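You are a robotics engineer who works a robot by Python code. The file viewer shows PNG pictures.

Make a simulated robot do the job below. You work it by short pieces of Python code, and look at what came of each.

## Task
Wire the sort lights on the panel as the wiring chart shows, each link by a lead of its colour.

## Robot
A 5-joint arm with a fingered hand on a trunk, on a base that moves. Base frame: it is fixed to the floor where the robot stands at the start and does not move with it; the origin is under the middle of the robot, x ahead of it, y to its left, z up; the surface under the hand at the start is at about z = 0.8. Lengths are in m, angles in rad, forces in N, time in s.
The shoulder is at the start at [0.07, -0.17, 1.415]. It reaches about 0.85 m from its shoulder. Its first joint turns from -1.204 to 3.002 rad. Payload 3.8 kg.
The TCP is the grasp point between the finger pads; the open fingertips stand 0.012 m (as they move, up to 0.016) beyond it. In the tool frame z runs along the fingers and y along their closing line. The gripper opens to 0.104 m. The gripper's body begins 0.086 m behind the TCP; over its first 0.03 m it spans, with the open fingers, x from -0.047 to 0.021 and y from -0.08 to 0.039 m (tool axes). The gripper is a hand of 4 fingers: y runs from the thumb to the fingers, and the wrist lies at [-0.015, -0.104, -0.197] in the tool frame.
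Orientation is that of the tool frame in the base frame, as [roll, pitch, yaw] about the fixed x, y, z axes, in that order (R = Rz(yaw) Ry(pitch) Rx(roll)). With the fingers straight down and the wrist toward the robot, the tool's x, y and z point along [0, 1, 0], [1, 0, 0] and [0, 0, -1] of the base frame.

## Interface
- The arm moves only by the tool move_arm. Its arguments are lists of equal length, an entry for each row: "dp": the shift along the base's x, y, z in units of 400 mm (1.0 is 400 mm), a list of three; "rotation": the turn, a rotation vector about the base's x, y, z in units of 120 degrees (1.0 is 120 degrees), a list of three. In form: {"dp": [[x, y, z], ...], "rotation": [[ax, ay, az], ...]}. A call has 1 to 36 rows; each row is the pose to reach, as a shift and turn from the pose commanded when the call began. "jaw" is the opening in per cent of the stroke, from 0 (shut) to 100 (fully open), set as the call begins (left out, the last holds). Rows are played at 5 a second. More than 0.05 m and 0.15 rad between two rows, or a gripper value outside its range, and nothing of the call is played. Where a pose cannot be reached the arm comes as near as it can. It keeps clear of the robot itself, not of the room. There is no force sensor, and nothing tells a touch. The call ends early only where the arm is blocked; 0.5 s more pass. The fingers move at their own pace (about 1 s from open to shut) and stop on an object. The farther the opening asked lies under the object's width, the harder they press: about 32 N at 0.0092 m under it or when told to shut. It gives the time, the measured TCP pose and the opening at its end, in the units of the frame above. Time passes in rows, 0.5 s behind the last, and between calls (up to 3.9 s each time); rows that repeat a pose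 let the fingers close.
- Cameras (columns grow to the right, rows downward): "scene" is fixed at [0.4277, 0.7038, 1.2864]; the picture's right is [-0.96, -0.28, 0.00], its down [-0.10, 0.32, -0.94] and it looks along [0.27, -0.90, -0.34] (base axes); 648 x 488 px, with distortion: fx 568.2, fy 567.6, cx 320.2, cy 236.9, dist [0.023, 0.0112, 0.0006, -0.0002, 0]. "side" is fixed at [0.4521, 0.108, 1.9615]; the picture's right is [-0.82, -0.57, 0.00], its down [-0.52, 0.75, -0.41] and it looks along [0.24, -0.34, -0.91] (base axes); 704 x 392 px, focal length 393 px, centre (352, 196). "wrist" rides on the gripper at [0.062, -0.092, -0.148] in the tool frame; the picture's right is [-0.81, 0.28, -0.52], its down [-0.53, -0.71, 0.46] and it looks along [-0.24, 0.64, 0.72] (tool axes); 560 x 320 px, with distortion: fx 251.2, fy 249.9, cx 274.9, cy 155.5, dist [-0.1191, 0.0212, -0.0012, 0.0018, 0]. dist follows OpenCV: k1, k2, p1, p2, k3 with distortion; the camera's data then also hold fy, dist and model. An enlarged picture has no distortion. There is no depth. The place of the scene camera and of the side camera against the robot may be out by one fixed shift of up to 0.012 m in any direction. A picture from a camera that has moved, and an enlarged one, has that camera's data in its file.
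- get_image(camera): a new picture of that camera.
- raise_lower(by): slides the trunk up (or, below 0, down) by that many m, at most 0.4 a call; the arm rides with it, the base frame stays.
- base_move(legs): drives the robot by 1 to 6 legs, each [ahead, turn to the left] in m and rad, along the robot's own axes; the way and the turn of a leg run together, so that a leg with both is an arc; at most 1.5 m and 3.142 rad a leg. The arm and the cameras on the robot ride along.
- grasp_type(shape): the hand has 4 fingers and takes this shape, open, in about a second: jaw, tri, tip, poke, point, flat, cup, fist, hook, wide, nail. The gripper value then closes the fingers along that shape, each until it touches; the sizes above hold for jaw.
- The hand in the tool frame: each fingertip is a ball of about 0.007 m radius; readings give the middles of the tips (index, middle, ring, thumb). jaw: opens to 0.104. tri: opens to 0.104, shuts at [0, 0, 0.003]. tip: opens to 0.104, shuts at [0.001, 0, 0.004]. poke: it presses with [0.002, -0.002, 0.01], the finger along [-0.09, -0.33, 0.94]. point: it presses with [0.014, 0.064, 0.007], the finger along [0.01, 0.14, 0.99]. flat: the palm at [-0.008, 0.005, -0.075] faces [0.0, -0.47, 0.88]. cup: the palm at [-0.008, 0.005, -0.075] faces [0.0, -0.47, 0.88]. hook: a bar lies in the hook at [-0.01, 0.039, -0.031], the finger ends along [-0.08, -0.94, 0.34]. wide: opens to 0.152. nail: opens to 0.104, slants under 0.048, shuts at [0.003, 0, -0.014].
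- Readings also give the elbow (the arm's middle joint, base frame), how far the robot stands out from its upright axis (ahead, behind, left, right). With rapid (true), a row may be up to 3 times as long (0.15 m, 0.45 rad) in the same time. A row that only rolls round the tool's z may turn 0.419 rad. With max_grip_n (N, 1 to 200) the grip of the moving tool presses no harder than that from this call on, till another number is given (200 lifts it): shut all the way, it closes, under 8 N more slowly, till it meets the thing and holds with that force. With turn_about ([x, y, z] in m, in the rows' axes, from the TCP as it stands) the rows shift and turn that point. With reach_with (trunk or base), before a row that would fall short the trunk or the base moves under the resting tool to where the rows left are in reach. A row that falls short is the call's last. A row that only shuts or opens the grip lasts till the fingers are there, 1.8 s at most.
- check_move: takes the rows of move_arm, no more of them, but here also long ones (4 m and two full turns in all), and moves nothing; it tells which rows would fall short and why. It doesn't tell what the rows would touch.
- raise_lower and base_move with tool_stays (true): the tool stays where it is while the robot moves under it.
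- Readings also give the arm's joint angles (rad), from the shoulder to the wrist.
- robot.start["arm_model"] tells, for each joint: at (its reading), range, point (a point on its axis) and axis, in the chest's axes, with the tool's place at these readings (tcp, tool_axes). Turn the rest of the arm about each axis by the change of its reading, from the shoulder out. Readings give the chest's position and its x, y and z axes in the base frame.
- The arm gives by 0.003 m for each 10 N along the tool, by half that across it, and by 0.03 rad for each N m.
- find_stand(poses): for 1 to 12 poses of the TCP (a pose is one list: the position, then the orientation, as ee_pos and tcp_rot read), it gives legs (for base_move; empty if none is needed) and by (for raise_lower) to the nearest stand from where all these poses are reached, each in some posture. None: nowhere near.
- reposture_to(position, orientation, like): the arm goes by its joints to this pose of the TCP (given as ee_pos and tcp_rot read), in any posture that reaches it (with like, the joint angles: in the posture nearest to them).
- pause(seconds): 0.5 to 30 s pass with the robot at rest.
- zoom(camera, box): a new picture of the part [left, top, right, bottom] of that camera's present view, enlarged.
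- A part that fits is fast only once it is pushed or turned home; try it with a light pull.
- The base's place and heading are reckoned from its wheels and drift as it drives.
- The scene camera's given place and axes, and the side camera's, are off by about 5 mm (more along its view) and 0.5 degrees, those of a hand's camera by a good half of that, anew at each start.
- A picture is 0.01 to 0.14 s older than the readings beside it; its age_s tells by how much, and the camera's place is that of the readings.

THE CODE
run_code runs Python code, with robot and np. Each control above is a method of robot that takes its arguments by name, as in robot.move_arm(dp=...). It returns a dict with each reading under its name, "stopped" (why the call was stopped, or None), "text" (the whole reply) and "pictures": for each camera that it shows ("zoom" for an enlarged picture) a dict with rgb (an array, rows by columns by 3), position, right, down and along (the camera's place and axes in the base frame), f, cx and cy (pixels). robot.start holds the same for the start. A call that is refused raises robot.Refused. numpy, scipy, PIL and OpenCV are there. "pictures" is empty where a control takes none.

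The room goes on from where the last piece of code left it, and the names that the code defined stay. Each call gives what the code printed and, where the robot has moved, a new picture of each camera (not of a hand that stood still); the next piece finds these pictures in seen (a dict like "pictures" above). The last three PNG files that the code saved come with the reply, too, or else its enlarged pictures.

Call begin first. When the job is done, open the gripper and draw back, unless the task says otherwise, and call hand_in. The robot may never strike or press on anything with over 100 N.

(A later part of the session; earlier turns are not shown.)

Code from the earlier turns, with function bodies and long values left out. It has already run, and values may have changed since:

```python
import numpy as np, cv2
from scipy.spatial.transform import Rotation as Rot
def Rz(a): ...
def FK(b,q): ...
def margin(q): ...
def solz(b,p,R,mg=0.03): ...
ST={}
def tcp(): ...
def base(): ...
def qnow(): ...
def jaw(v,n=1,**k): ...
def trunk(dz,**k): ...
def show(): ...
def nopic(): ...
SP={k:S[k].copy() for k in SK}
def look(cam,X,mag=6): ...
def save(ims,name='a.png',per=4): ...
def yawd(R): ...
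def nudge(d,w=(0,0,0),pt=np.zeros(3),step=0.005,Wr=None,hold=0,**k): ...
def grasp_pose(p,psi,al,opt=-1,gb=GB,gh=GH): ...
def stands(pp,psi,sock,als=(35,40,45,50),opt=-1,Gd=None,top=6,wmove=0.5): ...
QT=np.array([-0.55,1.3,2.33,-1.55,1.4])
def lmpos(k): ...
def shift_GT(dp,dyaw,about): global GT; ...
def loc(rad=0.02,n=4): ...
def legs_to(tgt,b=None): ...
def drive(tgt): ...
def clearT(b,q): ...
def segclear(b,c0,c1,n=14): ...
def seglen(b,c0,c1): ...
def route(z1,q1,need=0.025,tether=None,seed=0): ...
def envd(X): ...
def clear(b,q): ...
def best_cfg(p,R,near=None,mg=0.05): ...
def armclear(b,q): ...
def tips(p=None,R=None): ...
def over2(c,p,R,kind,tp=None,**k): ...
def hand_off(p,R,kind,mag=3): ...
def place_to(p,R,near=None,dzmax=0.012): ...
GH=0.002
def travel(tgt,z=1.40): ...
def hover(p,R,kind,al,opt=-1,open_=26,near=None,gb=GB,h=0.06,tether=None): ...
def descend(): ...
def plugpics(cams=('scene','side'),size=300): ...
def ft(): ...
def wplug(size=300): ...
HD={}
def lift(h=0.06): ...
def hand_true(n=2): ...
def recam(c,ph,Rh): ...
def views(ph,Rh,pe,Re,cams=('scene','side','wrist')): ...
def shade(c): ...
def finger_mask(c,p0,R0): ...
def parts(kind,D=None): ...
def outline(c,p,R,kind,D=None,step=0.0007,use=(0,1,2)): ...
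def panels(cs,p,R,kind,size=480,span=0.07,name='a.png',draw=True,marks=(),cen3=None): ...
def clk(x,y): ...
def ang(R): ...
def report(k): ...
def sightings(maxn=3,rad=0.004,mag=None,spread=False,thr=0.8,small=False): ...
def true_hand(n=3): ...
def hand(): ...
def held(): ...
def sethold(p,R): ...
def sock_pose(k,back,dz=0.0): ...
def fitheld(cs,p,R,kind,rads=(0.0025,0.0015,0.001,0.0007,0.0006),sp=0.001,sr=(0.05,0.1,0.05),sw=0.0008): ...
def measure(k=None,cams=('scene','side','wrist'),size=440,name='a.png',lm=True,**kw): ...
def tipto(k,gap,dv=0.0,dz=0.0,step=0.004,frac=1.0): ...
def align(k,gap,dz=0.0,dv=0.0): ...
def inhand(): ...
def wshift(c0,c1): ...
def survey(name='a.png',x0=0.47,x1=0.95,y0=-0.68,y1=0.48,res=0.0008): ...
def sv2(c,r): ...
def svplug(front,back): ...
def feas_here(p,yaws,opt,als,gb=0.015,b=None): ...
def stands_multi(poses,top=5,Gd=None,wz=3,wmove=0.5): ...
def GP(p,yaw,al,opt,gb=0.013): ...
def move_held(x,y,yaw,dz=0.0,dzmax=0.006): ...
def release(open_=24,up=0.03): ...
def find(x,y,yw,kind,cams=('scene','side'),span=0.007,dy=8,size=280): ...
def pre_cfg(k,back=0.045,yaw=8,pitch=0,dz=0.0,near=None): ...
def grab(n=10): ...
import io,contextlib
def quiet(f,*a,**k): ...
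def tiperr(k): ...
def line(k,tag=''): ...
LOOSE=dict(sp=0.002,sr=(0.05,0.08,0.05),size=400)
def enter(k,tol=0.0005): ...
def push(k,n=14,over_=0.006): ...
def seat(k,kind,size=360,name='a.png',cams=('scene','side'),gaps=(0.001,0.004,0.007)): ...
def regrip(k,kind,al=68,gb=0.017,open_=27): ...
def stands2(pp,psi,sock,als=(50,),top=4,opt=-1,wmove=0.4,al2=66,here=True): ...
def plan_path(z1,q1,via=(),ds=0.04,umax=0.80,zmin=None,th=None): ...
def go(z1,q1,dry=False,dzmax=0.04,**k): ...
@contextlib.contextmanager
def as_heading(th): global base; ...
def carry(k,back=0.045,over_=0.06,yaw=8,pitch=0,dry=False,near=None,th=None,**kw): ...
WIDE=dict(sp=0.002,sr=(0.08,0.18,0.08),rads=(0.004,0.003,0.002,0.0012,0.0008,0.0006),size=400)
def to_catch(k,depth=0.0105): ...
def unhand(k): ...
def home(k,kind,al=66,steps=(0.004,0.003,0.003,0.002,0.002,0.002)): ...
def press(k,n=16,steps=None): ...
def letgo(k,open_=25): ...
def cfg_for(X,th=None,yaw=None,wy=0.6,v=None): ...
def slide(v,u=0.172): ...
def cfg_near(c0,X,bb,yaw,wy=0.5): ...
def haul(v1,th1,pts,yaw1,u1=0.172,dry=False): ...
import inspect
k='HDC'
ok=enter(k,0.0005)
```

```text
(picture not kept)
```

```python
jaw(0,3,max_grip_n=14)
def shove(k,d):
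    y_,p_,_=Rot.from_matrix(held()[1]).as_euler('ZYX');nudge([d,-0.15*d+np.clip(0.02*y_,-0.001,0.001),0.1*d+np.clip(-0.02*p_,-0.001,0.001)],pt=HD['P'],step=0.002,hold=1)
    HD['cmd']+=d;quiet(measure,k,axis=SP[k],**LOOSE);line(k,'cmd %.1f'%(HD['cmd']*1e3));print('   ',ft())
for i in range(2): shove(k,0.0015)
print(armclear(base(),qnow()));nopic()
```

```text
cmd 10.5 tip [ 4.4 -0.1 -0.4] face -5.5 yaw -1.6 nose-up -3.3 roll -1.4 | [-0.5  0.5 -0.4] [0.8 2.6 1.8] ['48/74(pin 0)', '0/0(pin 0)', '81/90(pin 0)']  LM
    w 10.0 index [ 0.6 10.5  3.8] thumb [  2.2 -13.6   1.6]
cmd 12.0 tip [ 4.9 -0.2 -0.2] face -5.1 yaw -2.0 nose-up -1.0 roll -2.1 | [-0.1  0.   0.6] [-0.5 -2.1 -0.1] ['41/72(pin 0)', '0/0(pin 0)', '84/94(pin 0)']  LM
    w 10.3 index [ 0.6 10.5  3.8] thumb [  2.2 -13.6   1.6]
[0.005 0.217 0.082 0.053]
at 1037 s; pictures: scene, wrist, side, a.png, n.png
```

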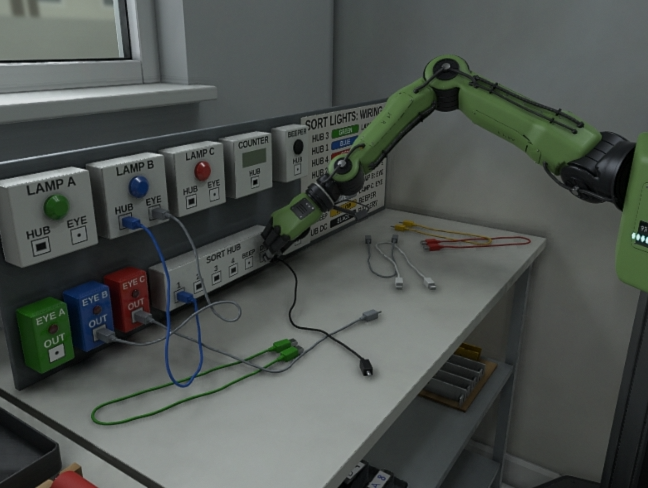

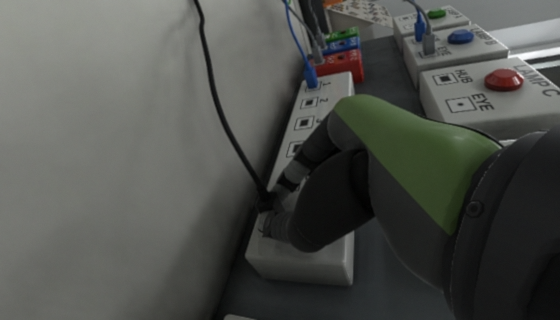

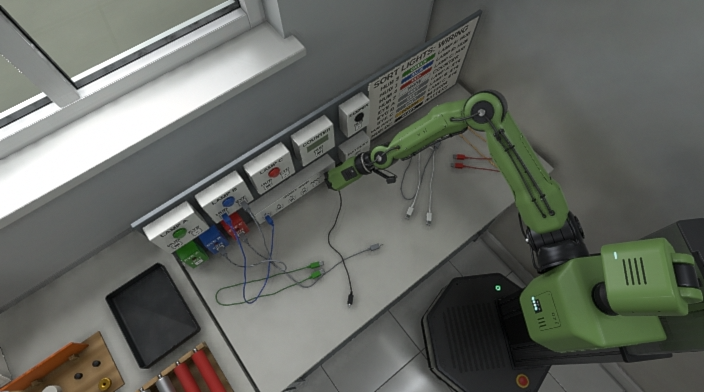

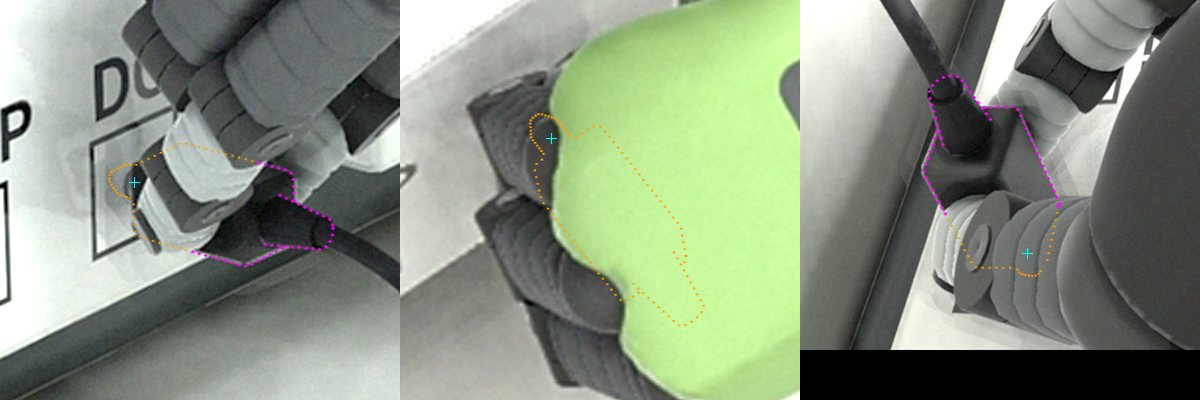

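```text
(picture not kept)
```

```python
jaw(0,3,max_grip_n=16)
for i in range(2):
    shove(k,0.0015);T=np.array(ST['fingertips'])
    if max(abs(T[0,0]),abs(T[3,0]))>0.006: break
print(armclear(base(),qnow()));nopic()
```

```text
cmd 13.5 tip [ 5.1 -0.1 -0.3] face -4.9 yaw -0.8 nose-up -1.1 roll -2.3 | [-0.   0.4  0.2] [-0.3 -0.   1.1] ['43/76(pin 0)', '0/0(pin 0)', '78/91(pin 0)']  LM
    w 10.0 index [ 0.6 10.5  3.8] thumb [  1.4 -13.5   2.3]
cmd 15.0 tip [ 9.1 -0.  -0. ] face -0.9 yaw 2.4 nose-up -1.2 roll -0.1 | [0.1 0.7 0.2] [2.2 0.1 3.4] ['55/75(pin 0)', '0/0(pin 0)', '64/87(pin 0)']  
    w 9.3 index [ 0.6 10.5  3.8] thumb [ -0.3 -14.3   2.4]
[0.002 0.216 0.08  0.05 ]
at 1039 s; pictures: scene, wrist, side, a.png, n.png
```

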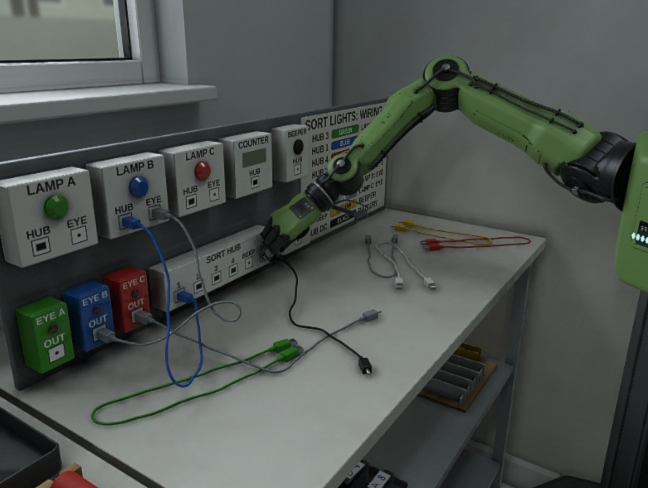

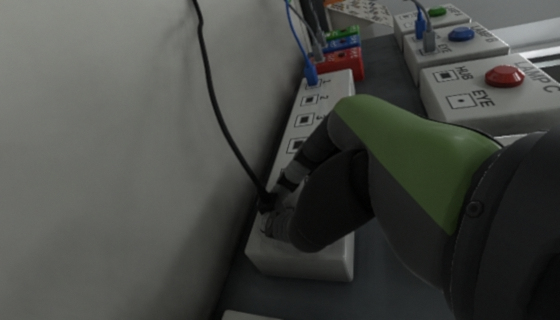

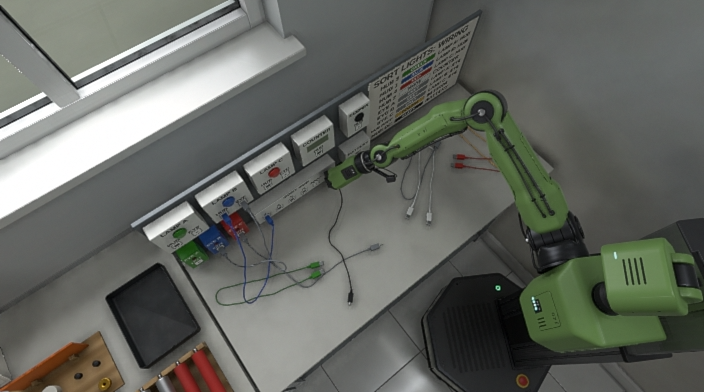

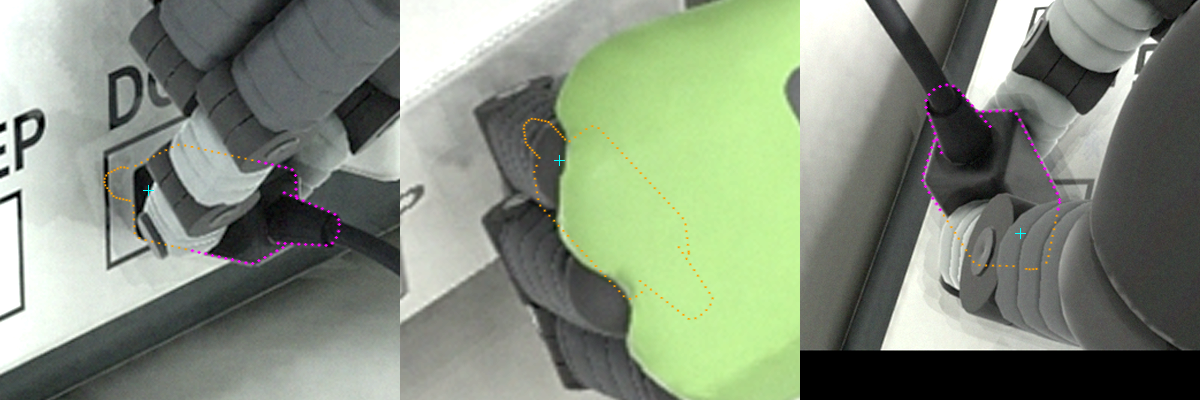

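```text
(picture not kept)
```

```python
letgo(k);r=seat(k,'dc',cams=('scene','wrist'));show();nopic()
```

```text
HDC face [-1.5 -0.2  0.2] yaw 1.2 nose-up -1.7 roll 0.7 ['95/123(pin 0)', '53/71(pin 0)']
tcp [ 0.8562 -0.079   0.9117] base [ 0.1724 -0.3082  1.0962] hd 58.7 q [-0.426  1.803  2.009 -0.623  0.944] w 0.0283
at 1044 s; pictures: scene, wrist, side, a.png, n.png
```

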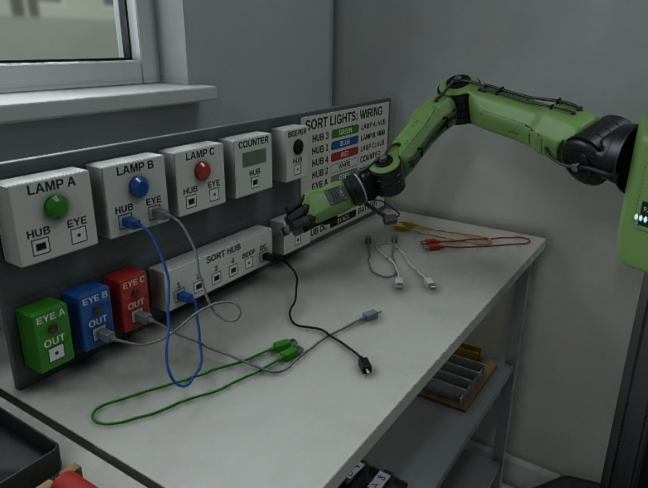

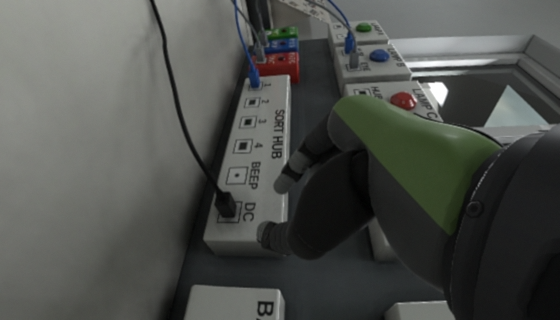

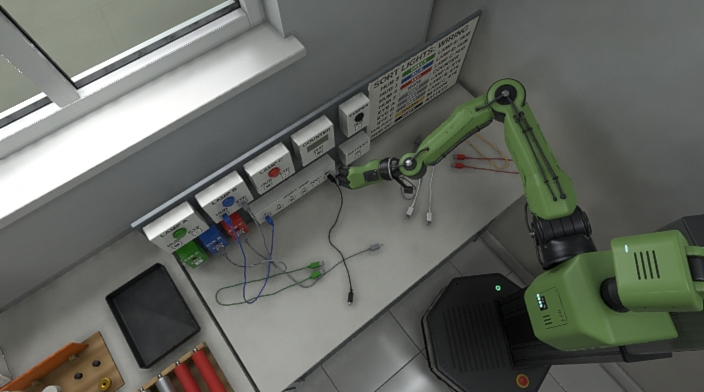

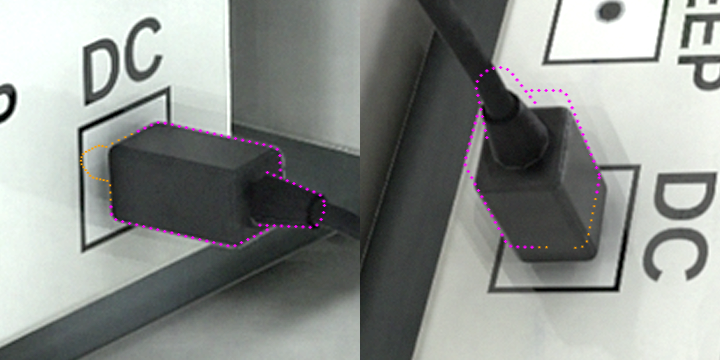

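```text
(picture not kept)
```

```python
r=seat(k,'dc',cams=('scene',));t=true_hand();print(t);HD['off']=t[0] if t is not None else HD['off']
ok=home(k,'dc');print(ok);letgo(k);r=seat(k,'dc',cams=('scene',));show();nopic()
```

```text
HDC face [-1.5 -0.2  0.2] yaw 1.2 nose-up -1.7 roll 0.9 ['94/120(pin 0)']
(array([0.0003, 0.0002, 0.0001]), array([-0.0007, -0.0022, -0.0001]), (16, 16, 0.04), ['HBEEP', 'l_HBEEP#0', 't_HU#1', 'l_H4', 't_HU#0', 'H4', 't_SO#2', 't_LC#2', 't_LC#1', 'l_LC_hub#0', 't_LC#0', 'l_LB_eye#1', 'l_LB_eye#0', 't_LB#3', 't_LB#2', 'l_H1'])
regrip cfg 0.993 [-0.5864  2.1934  1.949  -0.7717  1.0353] [0.029 0.164 0.142 0.096] drift 0.6
landmarks (21, 21, 0.05) [-0.1 -0.4  0.4]
down (array([-0.7, -0. ,  1. ]), array([0.01, 0.05, 0.11]))
w 9.8 index [1.6 9.  4.3] thumb [ -0.4 -14.1   1.2]
held tip [8.6 0.2 0.1] face -1.4 yaw 0.9 nose-up -0.5 roll -3.2 | [ 0.3 -0.9  0.5] [-3.1  0.5  0.9] ['27/30(pin 0)', '59/71(pin 0)']  LM
face/lag -0.7/4.3 -0.1/6.7 -0.0/9.7 -0.0/11.7
end tip [10.   0.   0.1] face -0.0 yaw -0.5 nose-up 0.3 roll 0.7 | [-0.2  0.1 -0. ] [0.1 0.  0. ] ['20/21(pin 0)', '77/84(pin 0)']  LM
w 10.4 index [1.6 9.  4.3] thumb [  1.6 -13.9   3.6]
True
HDC face [-0.5  0.1  0.1] yaw -1.3 nose-up -0.7 roll 2.9 ['90/116(pin 0)']
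tcp [ 0.8562 -0.0788  0.91  ] base [ 0.1726 -0.3091  1.0248] hd 58.7 q [-0.393  1.944  2.128 -0.895  0.737] w 0.0268
at 1068 s; pictures: scene, wrist, side, a.png, n.png
```

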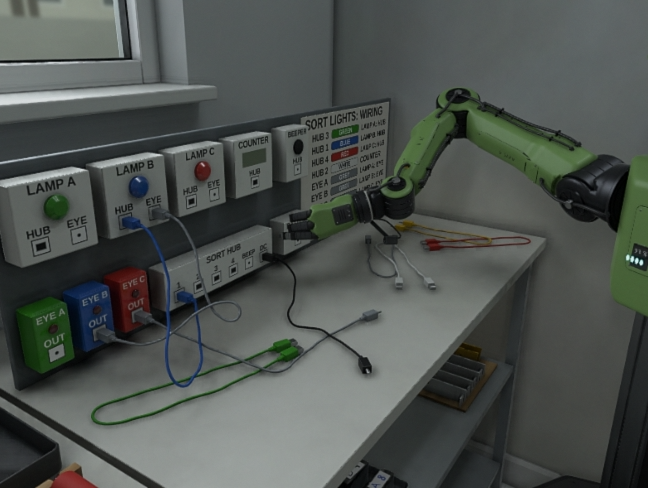

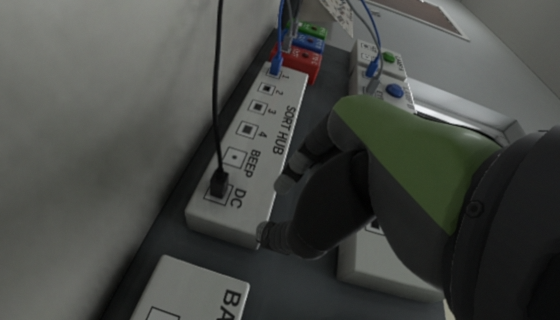

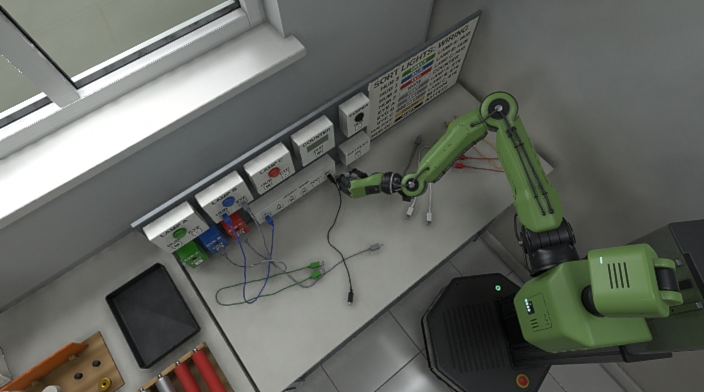

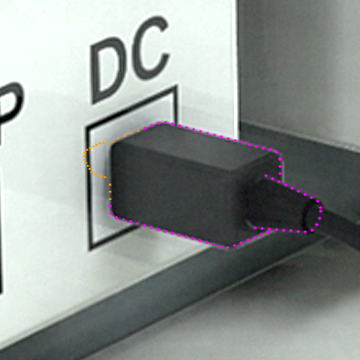

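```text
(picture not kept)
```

```python
r=survey('sv.png',0.47,0.93,-0.3,0.35,0.0006) 
print(type(r))
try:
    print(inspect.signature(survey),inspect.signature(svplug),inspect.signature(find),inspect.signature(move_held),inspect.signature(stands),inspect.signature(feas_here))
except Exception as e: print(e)
nopic()
```

```text
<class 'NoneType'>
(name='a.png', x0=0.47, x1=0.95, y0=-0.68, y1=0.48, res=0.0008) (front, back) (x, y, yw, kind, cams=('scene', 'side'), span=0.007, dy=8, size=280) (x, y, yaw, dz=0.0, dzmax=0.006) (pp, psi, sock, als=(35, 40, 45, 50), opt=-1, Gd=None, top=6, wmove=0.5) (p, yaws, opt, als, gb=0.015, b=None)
at 1068 s; pictures: sv.png, n.png
```

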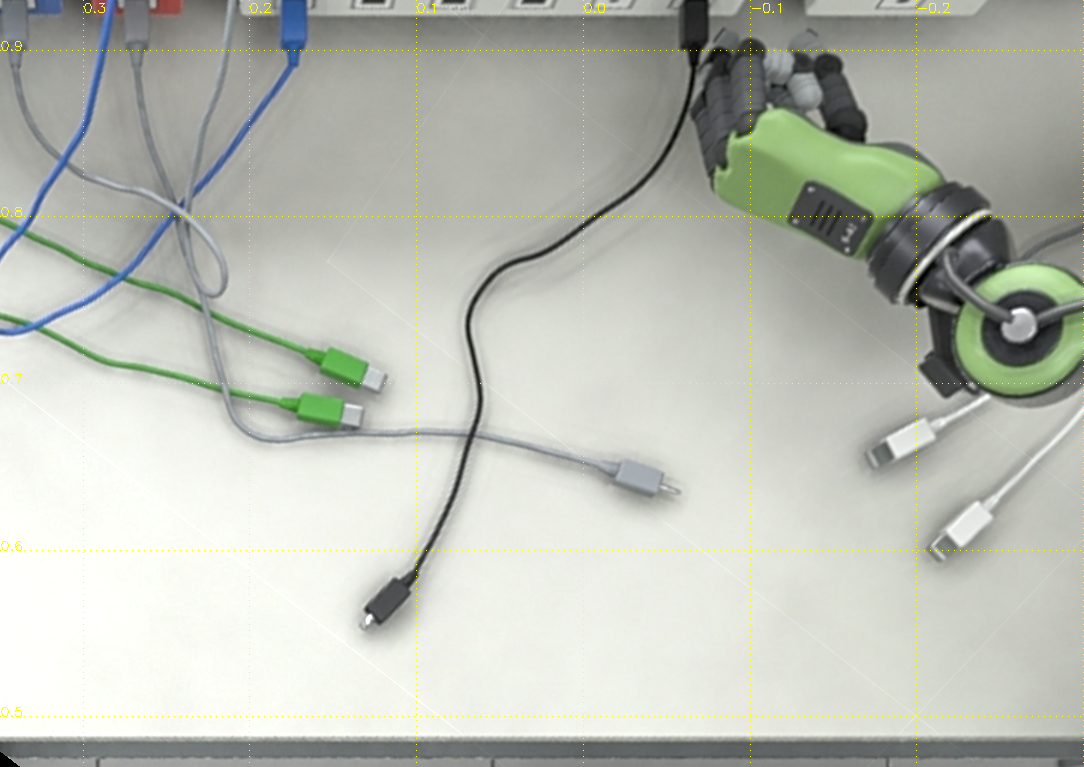

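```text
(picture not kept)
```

```python
x,y,yw=svplug((373,616),(403,586));print(x,y,yw)
p,R,ims=find(x,y,yw,'dc');save(ims,'a.png',4);print(p,ang(R));nopic()
```

```text
0.5604 0.1262 135.0
plug [0.5594 0.1268 0.807 ] 135.8 [0.97, 0.48]
[0.5594 0.1268 0.807 ] yaw 135.8 nose-up -0.0 roll 0.0
at 1068 s; pictures: a.png, n.png
```

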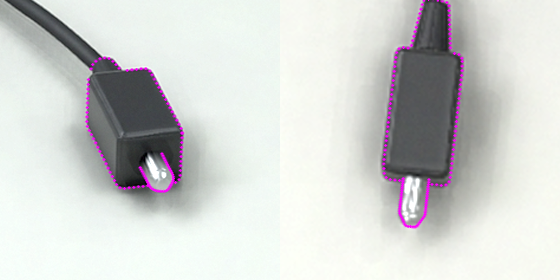

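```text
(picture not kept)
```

```python
cs=[look(c,p-0.012*R[:,0],12) for c in('scene','side')]
for c,n in zip(cs,('scene','side')): c['cam']=n; c.setdefault('mask',np.ones(c['rgb'].shape[:2],np.uint8))
try:
    p6,R6,cs2,q,wo=fitheld(cs,p,R,'dc',sp=0.003,sr=(0.4,0.2,0.2));print(p6,ang(R6),q)
    panels(cs2,p6,R6,'dc',size=500,name='a.png')
except Exception as e:
    import traceback;traceback.print_exc()
nopic()
```

```text
[0.5593 0.127  0.8071] yaw 135.4 nose-up -0.2 roll 0.9 ['151/158(pin 45)', '173/193(pin 49)']
at 1068 s; pictures: a.png, n.png
```

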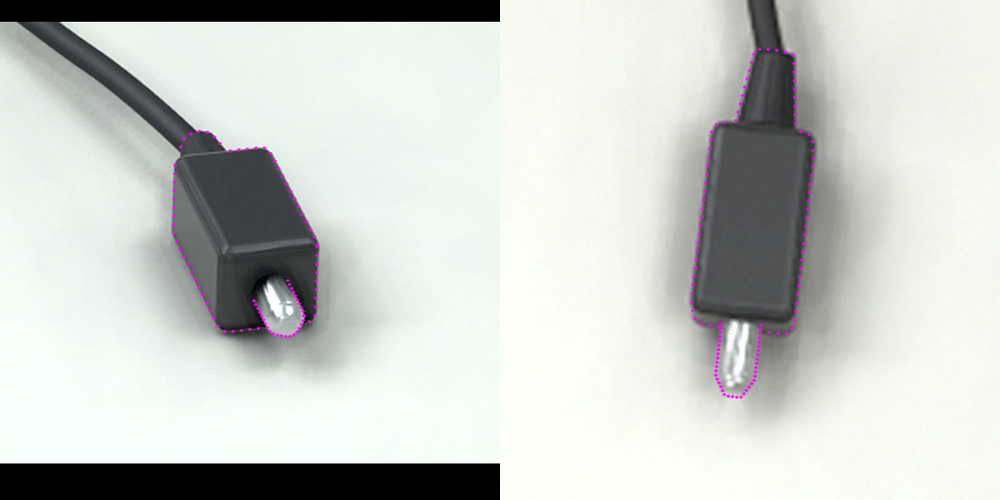

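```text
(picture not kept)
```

```python
pk2,Rk2=p6.copy(),Rz(np.radians(135.4));pk2[2]=0.807
o=stands2(pk2,np.radians(135.4),'BAT',als=(44,50,56))
print('--- pick only B')
try: stands_multi([[GP(pk2,135.4,al,-1,0.015) for al in (44,50,56)]])
except Exception as e: print(e)
print('--- A here')
print(feas_here(pk2,[135.4],1,[5,12,20,30],0.013))
print('--- B here')
print(feas_here(pk2,[135.4],-1,[10,20,30,40,50],0.015))
```

```text
2.34 al 56 at 0.175 -0.36 pick 100 z 1.06 q [-0.79  1.78  1.12  1.55 -0.3 ] | plug 50 z 1.02 q [-0.59  2.28  1.92 -0.49  1.19] drift 0.9 | z2 0.95
2.36 al 50 at 0.175 -0.36 pick 95 z 1.00 q [-0.7   1.95  1.19  1.55 -0.13] | plug 50 z 1.04 q [-0.63  2.29  1.86 -0.37  1.27] drift 1.0 | z2 0.95
2.44 al 44 at 0.175 -0.36 pick 95 z 1.02 q [-0.79  2.01  1.19  1.51 -0.12] | plug 50 z 1.05 q [-0.66  2.3   1.79 -0.24  1.34] drift 1.1 | z2 0.95
2.54 al 56 at 0.175 -0.33 pick 95 z 1.05 q [-0.78  1.83  1.24  1.5  -0.31] | plug 50 z 1.04 q [-0.57  2.11  1.95 -0.5   1.03] drift 1.1 | z2 0.97
3.15 al 56 at 0.173 -0.31 (here) pick 90 z 1.02 q [-0.71  1.91  1.32  1.49 -0.26] | plug 50 z 1.06 q [-0.55  1.99  1.95 -0.49  0.9 ] drift 1.5 | z2 1.00
3.16 al 50 at 0.173 -0.31 (here) pick 90 z 1.04 q [-0.79  1.97  1.32  1.44 -0.25] | plug 50 z 1.08 q [-0.61  2.03  1.89 -0.38  1.01] drift 1.6 | z2 1.00
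3.24 al 44 at 0.173 -0.31 (here) pick 90 z 1.06 q [-0.86  2.03  1.32  1.39 -0.22] | plug 50 z 1.10 q [-0.65  2.07  1.82 -0.26  1.11] drift 1.8 | z2 1.00
--- pick only B
0.43 stand 0.18 -0.30 90 [['1.09b m0.25 e1.36', '1.07b m0.32 e1.36', '1.05b m0.39 e1.36']]
0.43 stand 0.18 -0.27 85 [['1.07b m0.28 e1.45', '1.05b m0.35 e1.45', '1.03b m0.42 e1.45']]
0.45 stand 0.18 -0.24 80 [['1.06b m0.31 e1.54', '1.03b m0.39 e1.54', '1.00b m0.48 e1.54']]
0.49 stand 0.18 -0.12 65 [['1.08b m0.25 e1.73', '1.05b m0.32 e1.73', '1.01b m0.40 e1.73']]
0.50 stand 0.14 -0.27 85 [['1.06b m0.26 e1.29', '1.03b m0.34 e1.29', '1.00b m0.42 e1.29']]
--- A here
  135            |           |           |           
None
--- B here
  135            |           |           |           |           
None
at 1068 s; pictures: none, as the robot has not moved
```

```python
print({k:v for k,v in ST.items() if k not in('pictures','text')})
for tgt,yw in(((0.56,-0.04,0.807),-100),((0.56,0.0,0.807),-110),((0.55,0.06,0.807),-110)):
    print(tgt,yw)
    for al in(0,12):
        try: stands_multi([[GP(pk2,135.4,al,1,0.013),GP(np.array([0.54,0.08,0.83]),190,al,1,0.013),GP(np.array(tgt),yw,al,1,0.013)]])
        except Exception as e: print('err',e)
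```

```text
{'stopped': None, 'time_s': 1068.0, 'ee_pos': [0.7861, -0.341, 0.91], 'tcp_rot': [3.003, 1.21, 2.709], 'grip_width': 0.0268, 'shape': 'tip', 'fingertips': [[-0.0001, 0.021, 0.0039], [-0.0087, -0.004, -0.0478], [-0.0249, -0.0062, -0.0555], [-0.0001, -0.0212, 0.0028]], 'joint angles': [-0.393, 1.944, 0.0, 2.128, 0.0, -0.895, 0.737], 'elbow': [0.4909, -0.6212, 1.1257], 'trunk travel left (down, up)': [-0.476, 0.464], 'robot x, y, heading': [0.067, -0.346, 0.704], 'stands out': [0.58, 0.272, 0.309, 0.563], 'chest position': [0.0648, -0.3475, 1.0248], 'chest axes': [[0.7588, 0.6513, 0.0], [-0.6513, 0.7588, 0.0005], [0.0003, -0.0004, 1.0]], "joints allow a turn about the tool's z of": [0.0, 0.0], 'out of reach, approached as far as the arm can': "row 2 (row 2: the arm can't take that pose from this posture; short by 0.006 m and 0.0 rad)", 'moved under the tool (ahead, left, up)': [0.0, 0.0, 0.0]}
(0.56, -0.04, 0.807) -100
2.29 stand 0.14 -0.36 80 [['1.25a m0.65 e1.66', '1.10b m0.29 e1.90', '1.16b m0.15 e1.60']]
2.45 stand 0.10 -0.36 75 [['1.27a m0.71 e1.47', '1.03b m0.17 e1.78', '1.09b m0.24 e1.49']]
2.55 stand 0.18 -0.36 85 [['1.23a m0.53 e1.82', '1.14b m0.32 e2.00', '1.20b m0.10 e1.70']]
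2.61 stand 0.10 -0.33 75 [['1.32a m0.72 e1.42', '1.08b m0.28 e1.85', '1.15b m0.15 e1.52']]
2.70 stand 0.14 -0.30 75 [['1.25a m0.63 e1.81', '1.11b m0.32 e2.03', '1.19b m0.10 e1.69']]
3.06 stand 0.18 -0.36 80 [['1.45a m0.63 e0.96', '1.05b m0.29 e1.90', '1.12b m0.19 e1.63']]
4.00 stand 0.18 -0.33 75 [['1.45a m0.57 e1.01', '1.00b m0.20 e1.97', '1.10b m0.15 e1.71']]
4.13 stand 0.18 -0.33 80 [['1.48a m0.63 e0.91', '1.10b m0.40 e1.96', '1.17b m0.09 e1.66']]
4.20 stand 0.18 -0.36 85 [['1.48a m0.68 e0.84', '1.12b m0.37 e1.88', '1.17b m0.07 e1.58']]
(0.56, 0.0, 0.807) -110
1.31 stand 0.14 -0.36 80 [['1.25a m0.65 e1.66', '1.10b m0.29 e1.90', '1.11b m0.29 e1.60']]
1.39 stand 0.14 -0.30 75 [['1.25a m0.63 e1.81', '1.11b m0.32 e2.03', '1.14b m0.24 e1.71']]
1.50 stand 0.18 -0.36 85 [['1.23a m0.53 e1.82', '1.14b m0.32 e2.00', '1.16b m0.21 e1.70']]
1.54 stand 0.10 -0.33 75 [['1.32a m0.72 e1.42', '1.08b m0.28 e1.85', '1.08b m0.30 e1.52']]
1.57 stand 0.10 -0.36 80 [['1.35a m0.76 e1.25', '1.10b m0.35 e1.77', '1.10b m0.26 e1.45']]
2.61 stand 0.18 -0.36 80 [['1.45a m0.63 e0.96', '1.05b m0.29 e1.90', '1.03b m0.22 e1.60']]
2.66 stand 0.18 -0.33 80 [['1.48a m0.63 e0.91', '1.10b m0.40 e1.96', '1.11b m0.25 e1.65']]
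2.79 stand 0.10 -0.15 60 [['1.13b m0.18 e2.22', '1.11b m0.40 e1.97', '1.16b m0.07 e1.61']]
2.88 stand 0.10 -0.21 65 [['1.14b m0.09 e2.11', '1.08b m0.39 e1.91', '1.12b m0.16 e1.57']]
2.88 stand 0.18 -0.36 85 [['1.48a m0.68 e0.84', '1.12b m0.37 e1.88', '1.13b m0.21 e1.57']]
(0.55, 0.06, 0.807) -110
1.04 stand 0.18 -0.27 80 [['1.25a m0.50 e2.01', '1.17b m0.29 e2.16', '1.15b m0.25 e1.81']]
1.11 stand 0.18 -0.30 80 [['1.22a m0.46 e2.00', '1.14b m0.33 e2.13', '1.10b m0.31 e1.78']]
1.19 stand 0.18 -0.33 85 [['1.26a m0.61 e1.84', '1.16b m0.29 e2.05', '1.12b m0.30 e1.69']]
1.31 stand 0.14 -0.24 75 [['1.32a m0.74 e1.78', '1.17b m0.30 e2.09', '1.14b m0.25 e1.74']]
1.31 stand 0.14 -0.21 70 [['1.31a m0.66 e1.86', '1.15b m0.33 e2.15', '1.12b m0.28 e1.81']]
1.64 stand 0.10 -0.15 65 [['1.16b m0.22 e2.21', '1.17b m0.29 e1.92', '1.12b m0.17 e1.61']]
1.77 stand 0.10 -0.12 60 [['1.14b m0.26 e2.25', '1.15b m0.31 e1.96', '1.10b m0.12 e1.66']]
1.99 stand 0.14 -0.18 70 [['1.16b m0.17 e2.28', '1.18b m0.27 e2.01', '1.13b m0.18 e1.71']]
2.01 stand 0.10 -0.21 70 [['1.16b m0.16 e2.10', '1.15b m0.33 e1.87', '1.07b m0.20 e1.53']]
2.09 stand 0.14 -0.15 65 [['1.14b m0.17 e2.34', '1.16b m0.29 e2.06', '1.12b m0.16 e1.77']]
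at 1068 s; pictures: none, as the robot has not moved
```

```python
for th in(75,80,85):
    bb=np.array([0.173,-0.309,np.radians(th)]);print(th)
    feas_here(pk2,[135.4],1,[0,6,12],0.013,b=bb)
    for X,yw in(((0.55,0.10,0.83),165),((0.545,0.07,0.83),195),((0.55,0.04,0.83),225),((0.56,0.02,0.81),250),((0.56,0.02,0.81),265)):
        feas_here(np.array(X),[yw],1,[0,6,12],0.013,b=bb)
import dis
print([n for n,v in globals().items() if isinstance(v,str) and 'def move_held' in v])
```

```text
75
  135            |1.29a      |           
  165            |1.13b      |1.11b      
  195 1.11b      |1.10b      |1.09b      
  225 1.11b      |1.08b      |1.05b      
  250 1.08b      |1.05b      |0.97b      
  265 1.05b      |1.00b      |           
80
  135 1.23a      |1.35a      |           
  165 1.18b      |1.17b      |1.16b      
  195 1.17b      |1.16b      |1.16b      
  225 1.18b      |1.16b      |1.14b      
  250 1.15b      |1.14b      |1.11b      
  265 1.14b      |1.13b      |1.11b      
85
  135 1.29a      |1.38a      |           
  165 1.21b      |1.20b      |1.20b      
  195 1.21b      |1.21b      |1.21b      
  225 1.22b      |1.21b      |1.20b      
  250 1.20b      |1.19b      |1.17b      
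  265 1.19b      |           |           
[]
at 1068 s; pictures: none, as the robot has not moved
```

```python
print(go(1.40,QT,dry=True))
b=base();travel((b[0],b[1],80))
save(hover(pk2,Rk2,'dc',3,opt=1,open_=24,gb=0.013),'a.png',3);show();nopic()
```

```text
clear 0.039
[[ 0.84  0.83  0.81  0.8   0.8   0.79  0.79  0.79  0.78  0.78  0.77  0.77  0.76]
 [-0.09 -0.1  -0.11 -0.12 -0.13 -0.15 -0.16 -0.17 -0.19 -0.2  -0.21 -0.23 -0.24]
 [ 0.92  0.93  0.94  0.95  0.97  0.98  1.    1.01  1.02  1.04  1.05  1.07  1.08]]
lean [65, 61, 57, 52, 49, 46, 43, 41, 38, 35, 32, 29, 27]
True
legs [[0.0, 0.371]]
loc (22, 22, 0.07) shift [-0.9  2.8 -0.5] [-0.26 -0.02  0.37]
loc (20, 20, 0.06) shift [ 0.  -0.  -0.6] [-0.25 -0.03  0.  ]
tcp [ 0.6956 -0.0373  1.079 ] base [ 0.173  -0.3099  1.3998] hd 79.6 q [-0.548  1.297  2.327 -1.548  1.4  ] w 0.0268
pick cfg 1.282 [ 0.0317  0.3576  1.8072 -1.2887  0.7055] [0.033 0.095 0.107 0.152]
landmarks (10, 10, 0.04) [-1.6  0.1 -1.7]
off [-1.5471  0.444  -1.9291] [0.65] (array([1.2, 1.6, 2.5]), array([ 0.17, -0.04,  0.07]))
tcp [0.5705 0.1189 0.837 ] base [ 0.1739 -0.3084  1.3055] hd 79.6 q [ 0.033  0.358  1.805 -1.283  0.705] w 0.0253
at 1110 s; pictures: scene, wrist, side, a.png, n.png
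```

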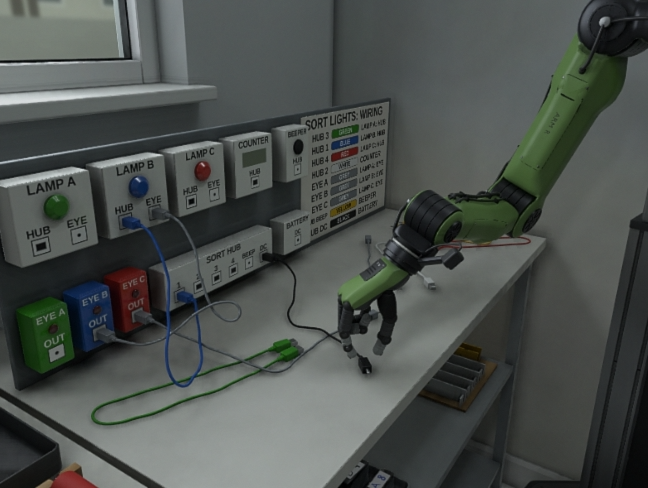

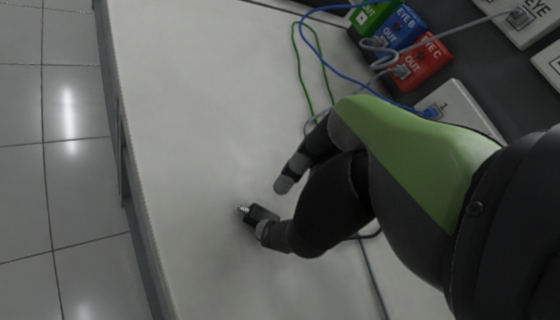

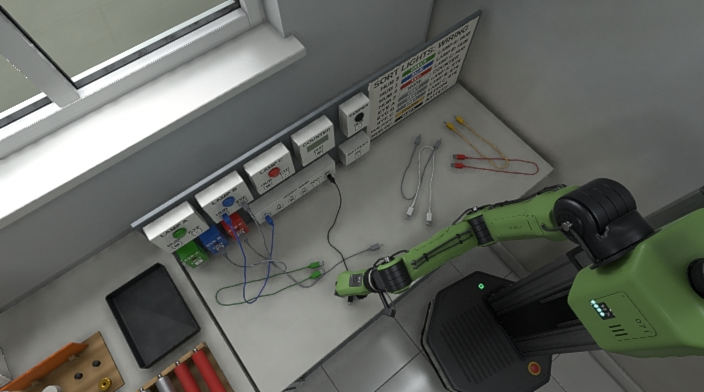

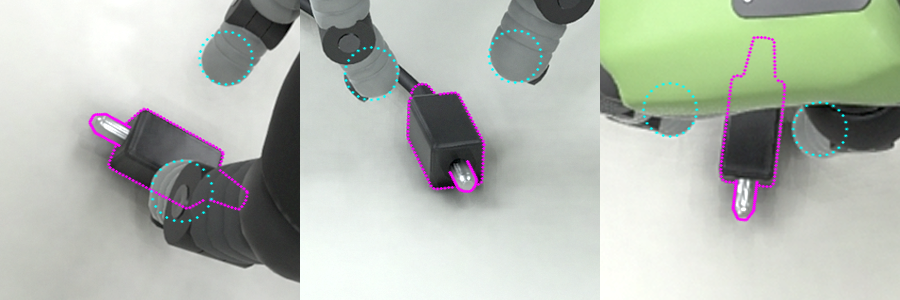

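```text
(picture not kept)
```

```python
descend();grab(8);lift(0.03)
for x,y,yw in((0.56,0.11,165),(0.555,0.08,195),(0.56,0.045,225),(0.575,0.005,258)):
    r=move_held(x,y,yw,0.028,0.02);print(r,held()[0],ang(held()[1]),ft())
show();nopic()
```

```text
down (array([-0. , -1. , -0.2]), array([-0.31, -0.37,  0.07]))
w 8.9 index [ 0.4 10.6  4. ] thumb [  0.4 -15.2   2.9]
True [0.5577 0.1092 0.8359] yaw 165.1 nose-up 0.2 roll -0.2 w 9.0 index [ 0.4 10.6  4. ] thumb [ -0.1 -14.3   3.4]
True [0.5558 0.0803 0.834 ] yaw -165.3 nose-up -0.1 roll 0.2 w 9.8 index [ 0.4 10.6  4. ] thumb [ -0.9 -13.9   1.5]
True [0.5591 0.0453 0.8352] yaw -134.6 nose-up 0.2 roll -0.1 w 9.8 index [ 0.4 10.6  4. ] thumb [ -0.9 -13.9   1.5]
True [0.5722 0.0054 0.8339] yaw -102.0 nose-up 0.4 roll 0.1 w 9.8 index [ 0.4 10.6  4. ] thumb [ -0.9 -13.9   1.5]
tcp [0.5776 0.0191 0.841 ] base [ 0.1752 -0.3083  1.1861] hd 79.6 q [-0.991  2.22   1.655  0.773  0.892] w 0.0098
at 1138 s; pictures: scene, wrist, side, n.png
```

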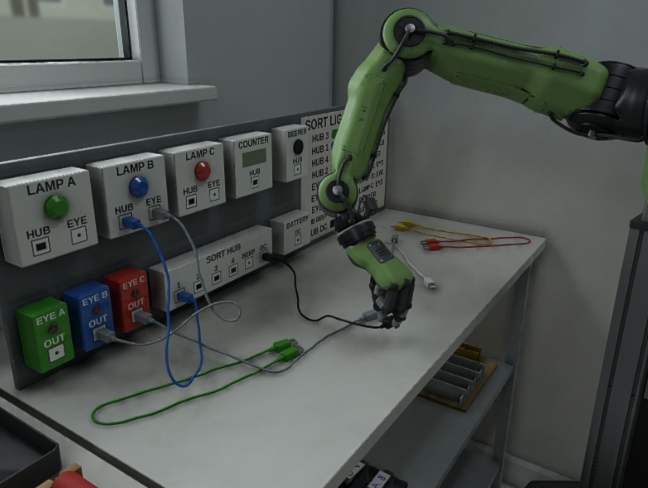

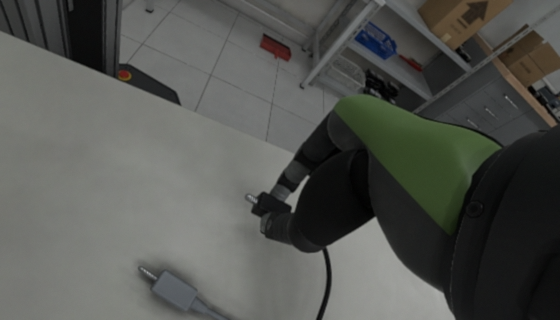

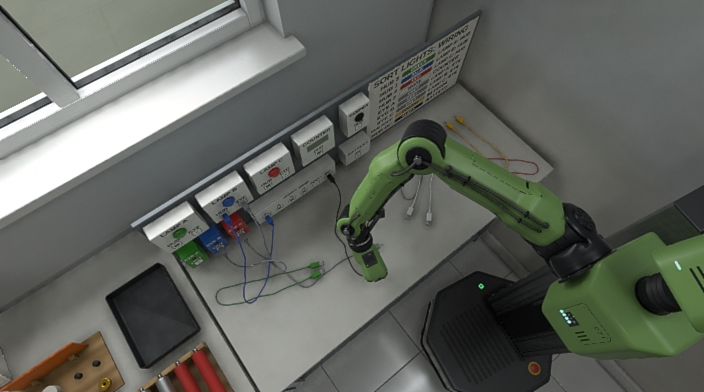

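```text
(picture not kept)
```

```python
move_held(0.578,-0.003,261,0.006,0.02);trunk(0.8075-held()[0][2]);ph=held()[0].copy();print(ph,ang(held()[1]));release(24,0.05)
go(1.40,QT);survey('sv.png',0.47,0.93,-0.3,0.35,0.0006);nopic()
```

```text
[ 0.5762 -0.0031  0.8067] yaw -98.9 nose-up -0.2 roll -0.0
at 1167 s; pictures: scene, wrist, side, sv.png, n.png
```

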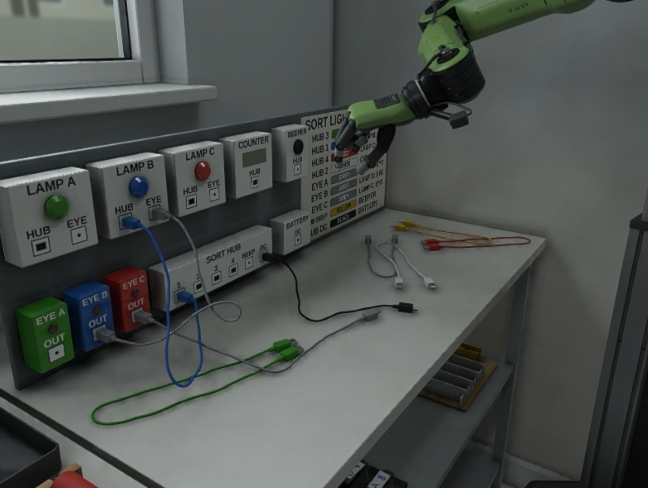

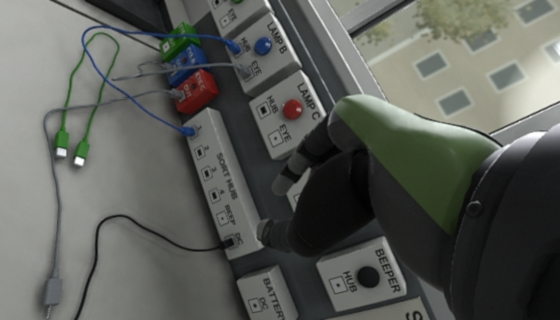

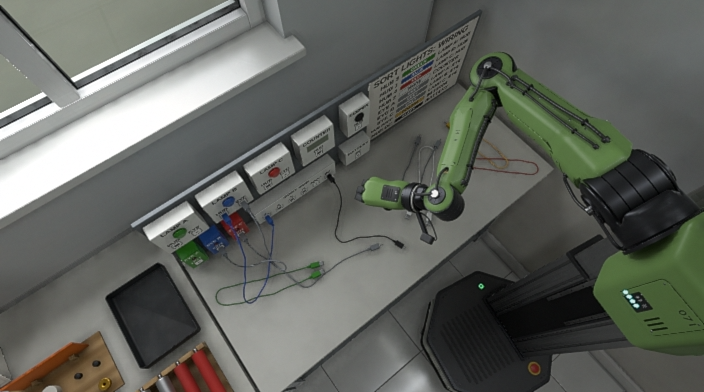

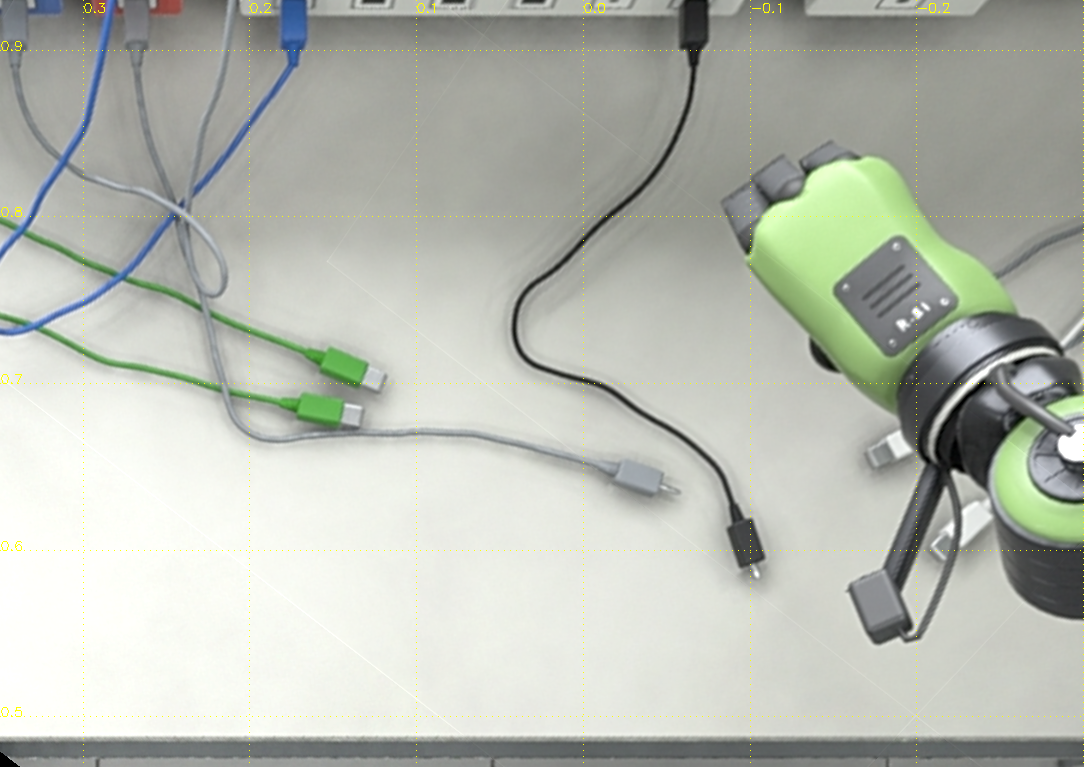

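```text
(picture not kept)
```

```python
x,y,yw=svplug((751,565),(740,520));print(x,y,yw)
p,R,ims=find(x,y,yw,'dc');save(ims,'a.png',4);pk2,Rk2=p.copy(),R.copy();yw=yawd(R)
o=stands2(pk2,np.radians(yw),'BAT',als=(44,50,56))
print('--- pick only B')
try: stands_multi([[GP(pk2,yw,al,-1,0.015) for al in (44,50)]])
except Exception as e: print(e)
for th in(50,60,70,80):
    bb=np.array([0.175,-0.309,np.radians(th)]);print(th)
    feas_here(pk2,[yw],1,[0,6,12,20],0.013,b=bb)
    for X,y_ in(((0.60,-0.09,0.83),230),((0.62,-0.09,0.83),260),((0.65,-0.1,0.81),290),((0.68,-0.1,0.81),310)):
        feas_here(np.array(X),[y_],1,[0,6,12,20],0.013,b=bb)
nopic()
```

```text
0.5910000000000001 -0.10059999999999997 -166.26373169437747
plug [ 0.5914 -0.1019  0.807 ] -160.9 [0.59, 0.47]
6.76 al 50 at 0.175 -0.12 pick 60 z 1.42 q [ 0.38  0.35  0.5  -1.91  1.66] | plug 50 z 1.31 q [-0.55  1.16  1.45  0.06  0.14] drift 3.9 | z2 1.42
6.97 al 44 at 0.175 -0.12 pick 60 z 1.45 q [ 0.34  0.34  0.54 -1.82  1.74] | plug 30 z 1.01 q [-0.49  2.17  1.75  0.14  1.03] drift 3.3 | z2 0.95
7.03 al 56 at 0.175 0.00 pick 55 z 1.42 q [ 0.24  0.43  0.59 -1.91  1.49] | plug 45 z 1.33 q [-0.49  1.05  1.13  0.41 -0.08] drift 4.1 | z2 1.38
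7.30 al 50 at 0.175 -0.03 pick 55 z 1.43 q [ 0.22  0.39  0.69 -1.91  1.59] | plug 50 z 1.35 q [-0.54  1.06  1.12  0.39  0.04] drift 4.1 | z2 1.41
--- pick only B
1.22 stand 0.18 0.30 35 [['1.42a m0.47 e0.77', '1.38a m0.31 e0.85']]
1.25 stand 0.18 0.36 30 [['1.39a m0.48 e0.81', '1.35a m0.31 e0.90']]
1.31 stand 0.14 0.30 35 [['1.39a m0.41 e0.77', '1.34a m0.24 e0.86']]
1.37 stand 0.18 0.42 25 [['1.35a m0.48 e0.83', '1.30a m0.31 e0.94']]
1.43 stand 0.14 0.24 40 [['1.42a m0.42 e0.69', '1.38a m0.26 e0.78']]
50
 -160            |           |           |           
  230            |           |           |           
  260            |           |           |           
  290            |           |           |           
  310            |           |           |           
60
 -160 1.15b      |1.14b      |1.13b      |1.10b      
  230 1.11b      |1.08b      |1.02b      |           
  260            |           |           |           
  290            |           |           |           
  310            |           |           |           
70
 -160 1.23b      |1.23b      |1.22b      |1.20b      
  230 1.23b      |1.21b      |1.20b      |1.17b      
  260            |           |           |           
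  290            |           |           |           
  310            |           |           |           
80
 -160 1.29a      |           |           |           
  230            |           |           |           
  260            |           |           |           
  290            |           |           |           
  310            |           |           |
at 1167 s; pictures: a.png, n.png
```

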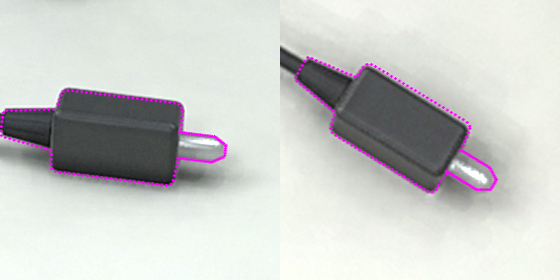

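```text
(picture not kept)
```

```python
def fit6(p,R,kind,name='a.png'):
    cs=[look(c,p-0.012*R[:,0],12) for c in('scene','side')]
    for c,n in zip(cs,('scene','side')): c['cam']=n; c.setdefault('mask',np.ones(c['rgb'].shape[:2],np.uint8))
    p6,R6,cs2,q,wo=fitheld(cs,p,R,kind,sp=0.003,sr=(0.4,0.2,0.2));print('fit6',p6,ang(R6),q);panels(cs2,p6,R6,kind,size=400,name=name);return p6,R6
p6,R6=fit6(pk2,Rk2,'dc')
@contextlib.contextmanager
def pretend(bb,p,yaw,al,opt=-1,gb=0.015,up=0.06,kind='dc'):
    """plan as if the plug had been picked from stand bb and lifted"""
    global base,qnow,tcp
    old=(base,qnow,tcp,dict(HD));b=np.array([bb[0],bb[1],np.radians(bb[2])]);gp,gR=grasp_pose(p,np.radians(yaw),np.radians(al),opt,gb,GH)
    s=[x for x in solz(b,gp,gR,0.04) if x[3][2]>0.88 and 0.93<x[0]<1.486-0.024 and clear(np.r_[b,x[0]],x[1])>-0.001]
    z,q=max(s,key=lambda x:min(margin(x[1]),0.3)+min(0.3,abs(x[1][1]-np.pi/2)))[:2];B=np.r_[b,min(1.484,z+up)]
    base=lambda:B.copy();qnow=lambda:q.copy();tcp=lambda:FK(B,q)[:2]
    HD.update(P=gR.T@(p-gp),R=gR.T@Rz(np.radians(yaw)),kind=kind,off=np.zeros(3),w=np.zeros(3))
    try: yield
    finally: base,qnow,tcp=old[:3];HD.update(old[3])
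with pretend((0.172,0.30,35),pk2,yawd(Rk2),47):
    print(base(),qnow(),held()[0],ang(held()[1]))
    haul(-0.36,50,[(0.63,-0.08,0.90),(0.68,-0.10,0.92),(0.77,-0.15,0.92)],0,dry=True)
nopic()
```

```text
fit6 [ 0.5909 -0.1013  0.8077] yaw -161.3 nose-up -0.2 roll 3.2 ['188/207(pin 55)', '171/189(pin 43)']
[0.172  0.3    0.6109 1.4557] [ 0.0063  0.6601  0.8094 -1.6273  1.2622] [ 0.5914 -0.1019  0.867 ] yaw -160.9 nose-up 0.0 roll 0.0
clear 0.059 miss 0.001
[[   0.61   -0.09    0.87 -158.27   -1.79    1.17    1.46   -0.03    0.67    0.8    -1.61    1.27]
 [   0.62   -0.09    0.89 -146.11   -8.17    5.49    1.47   -0.24    0.68    0.83   -1.57    1.32]
 [   0.63   -0.08    0.9  -126.01  -10.01    6.59    1.47   -0.63    0.69    1.11   -1.49    1.45]
 [   0.64   -0.08    0.9  -112.62   -7.69    5.55    1.47   -0.91    0.66    1.2    -1.29    1.63]
 [   0.65   -0.09    0.91 -111.23  -12.81    8.96    1.47   -0.92    0.56    0.97   -1.22    1.68]
 [   0.67   -0.1     0.91 -108.14  -16.02   10.81    1.47   -0.92    0.49    0.92   -1.25    1.71]
 [   0.68   -0.1     0.92  -99.55  -12.5     8.22    1.47   -0.92    0.6     1.35   -1.57    1.65]
 [   0.69   -0.11    0.92  -83.4    -0.56    0.28    1.47   -0.9     0.74    1.65   -1.55    1.56]
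 [   0.71   -0.12    0.92  -68.9     4.71   -2.37    1.44   -0.73    0.84    1.78   -1.59    1.33]
 [   0.72   -0.12    0.92  -48.86    7.08   -2.23    1.38   -0.51    0.95    1.87   -1.56    1.  ]
 [   0.74   -0.13    0.92  -32.02    7.06   -2.13    1.32   -0.44    1.02    2.07   -1.43    0.66]
 [   0.75   -0.14    0.92  -12.82    2.93    2.96    1.26   -0.35    1.03    2.19   -1.15    0.31]
 [   0.76   -0.15    0.92   -6.52   -3.49   11.95    1.23   -0.14    0.72    2.16   -0.92   -0.17]]
[  0.77  -0.15   0.92 -11.41  -2.23   9.15   1.24   0.04   0.42   2.09  -1.03  -0.5 ]
at 1167 s; pictures: a.png, n.png
```

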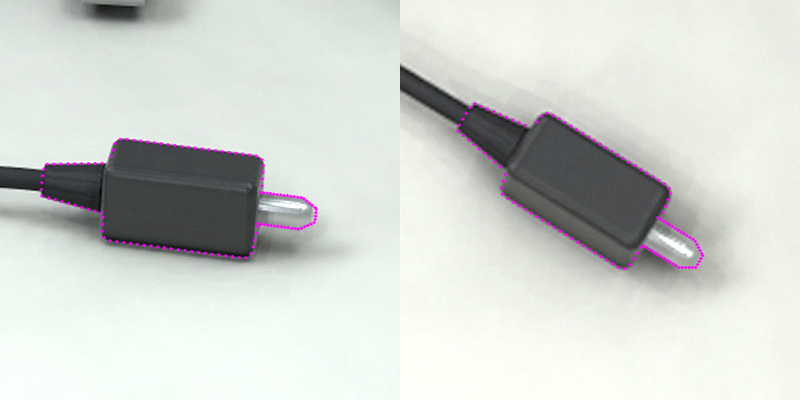

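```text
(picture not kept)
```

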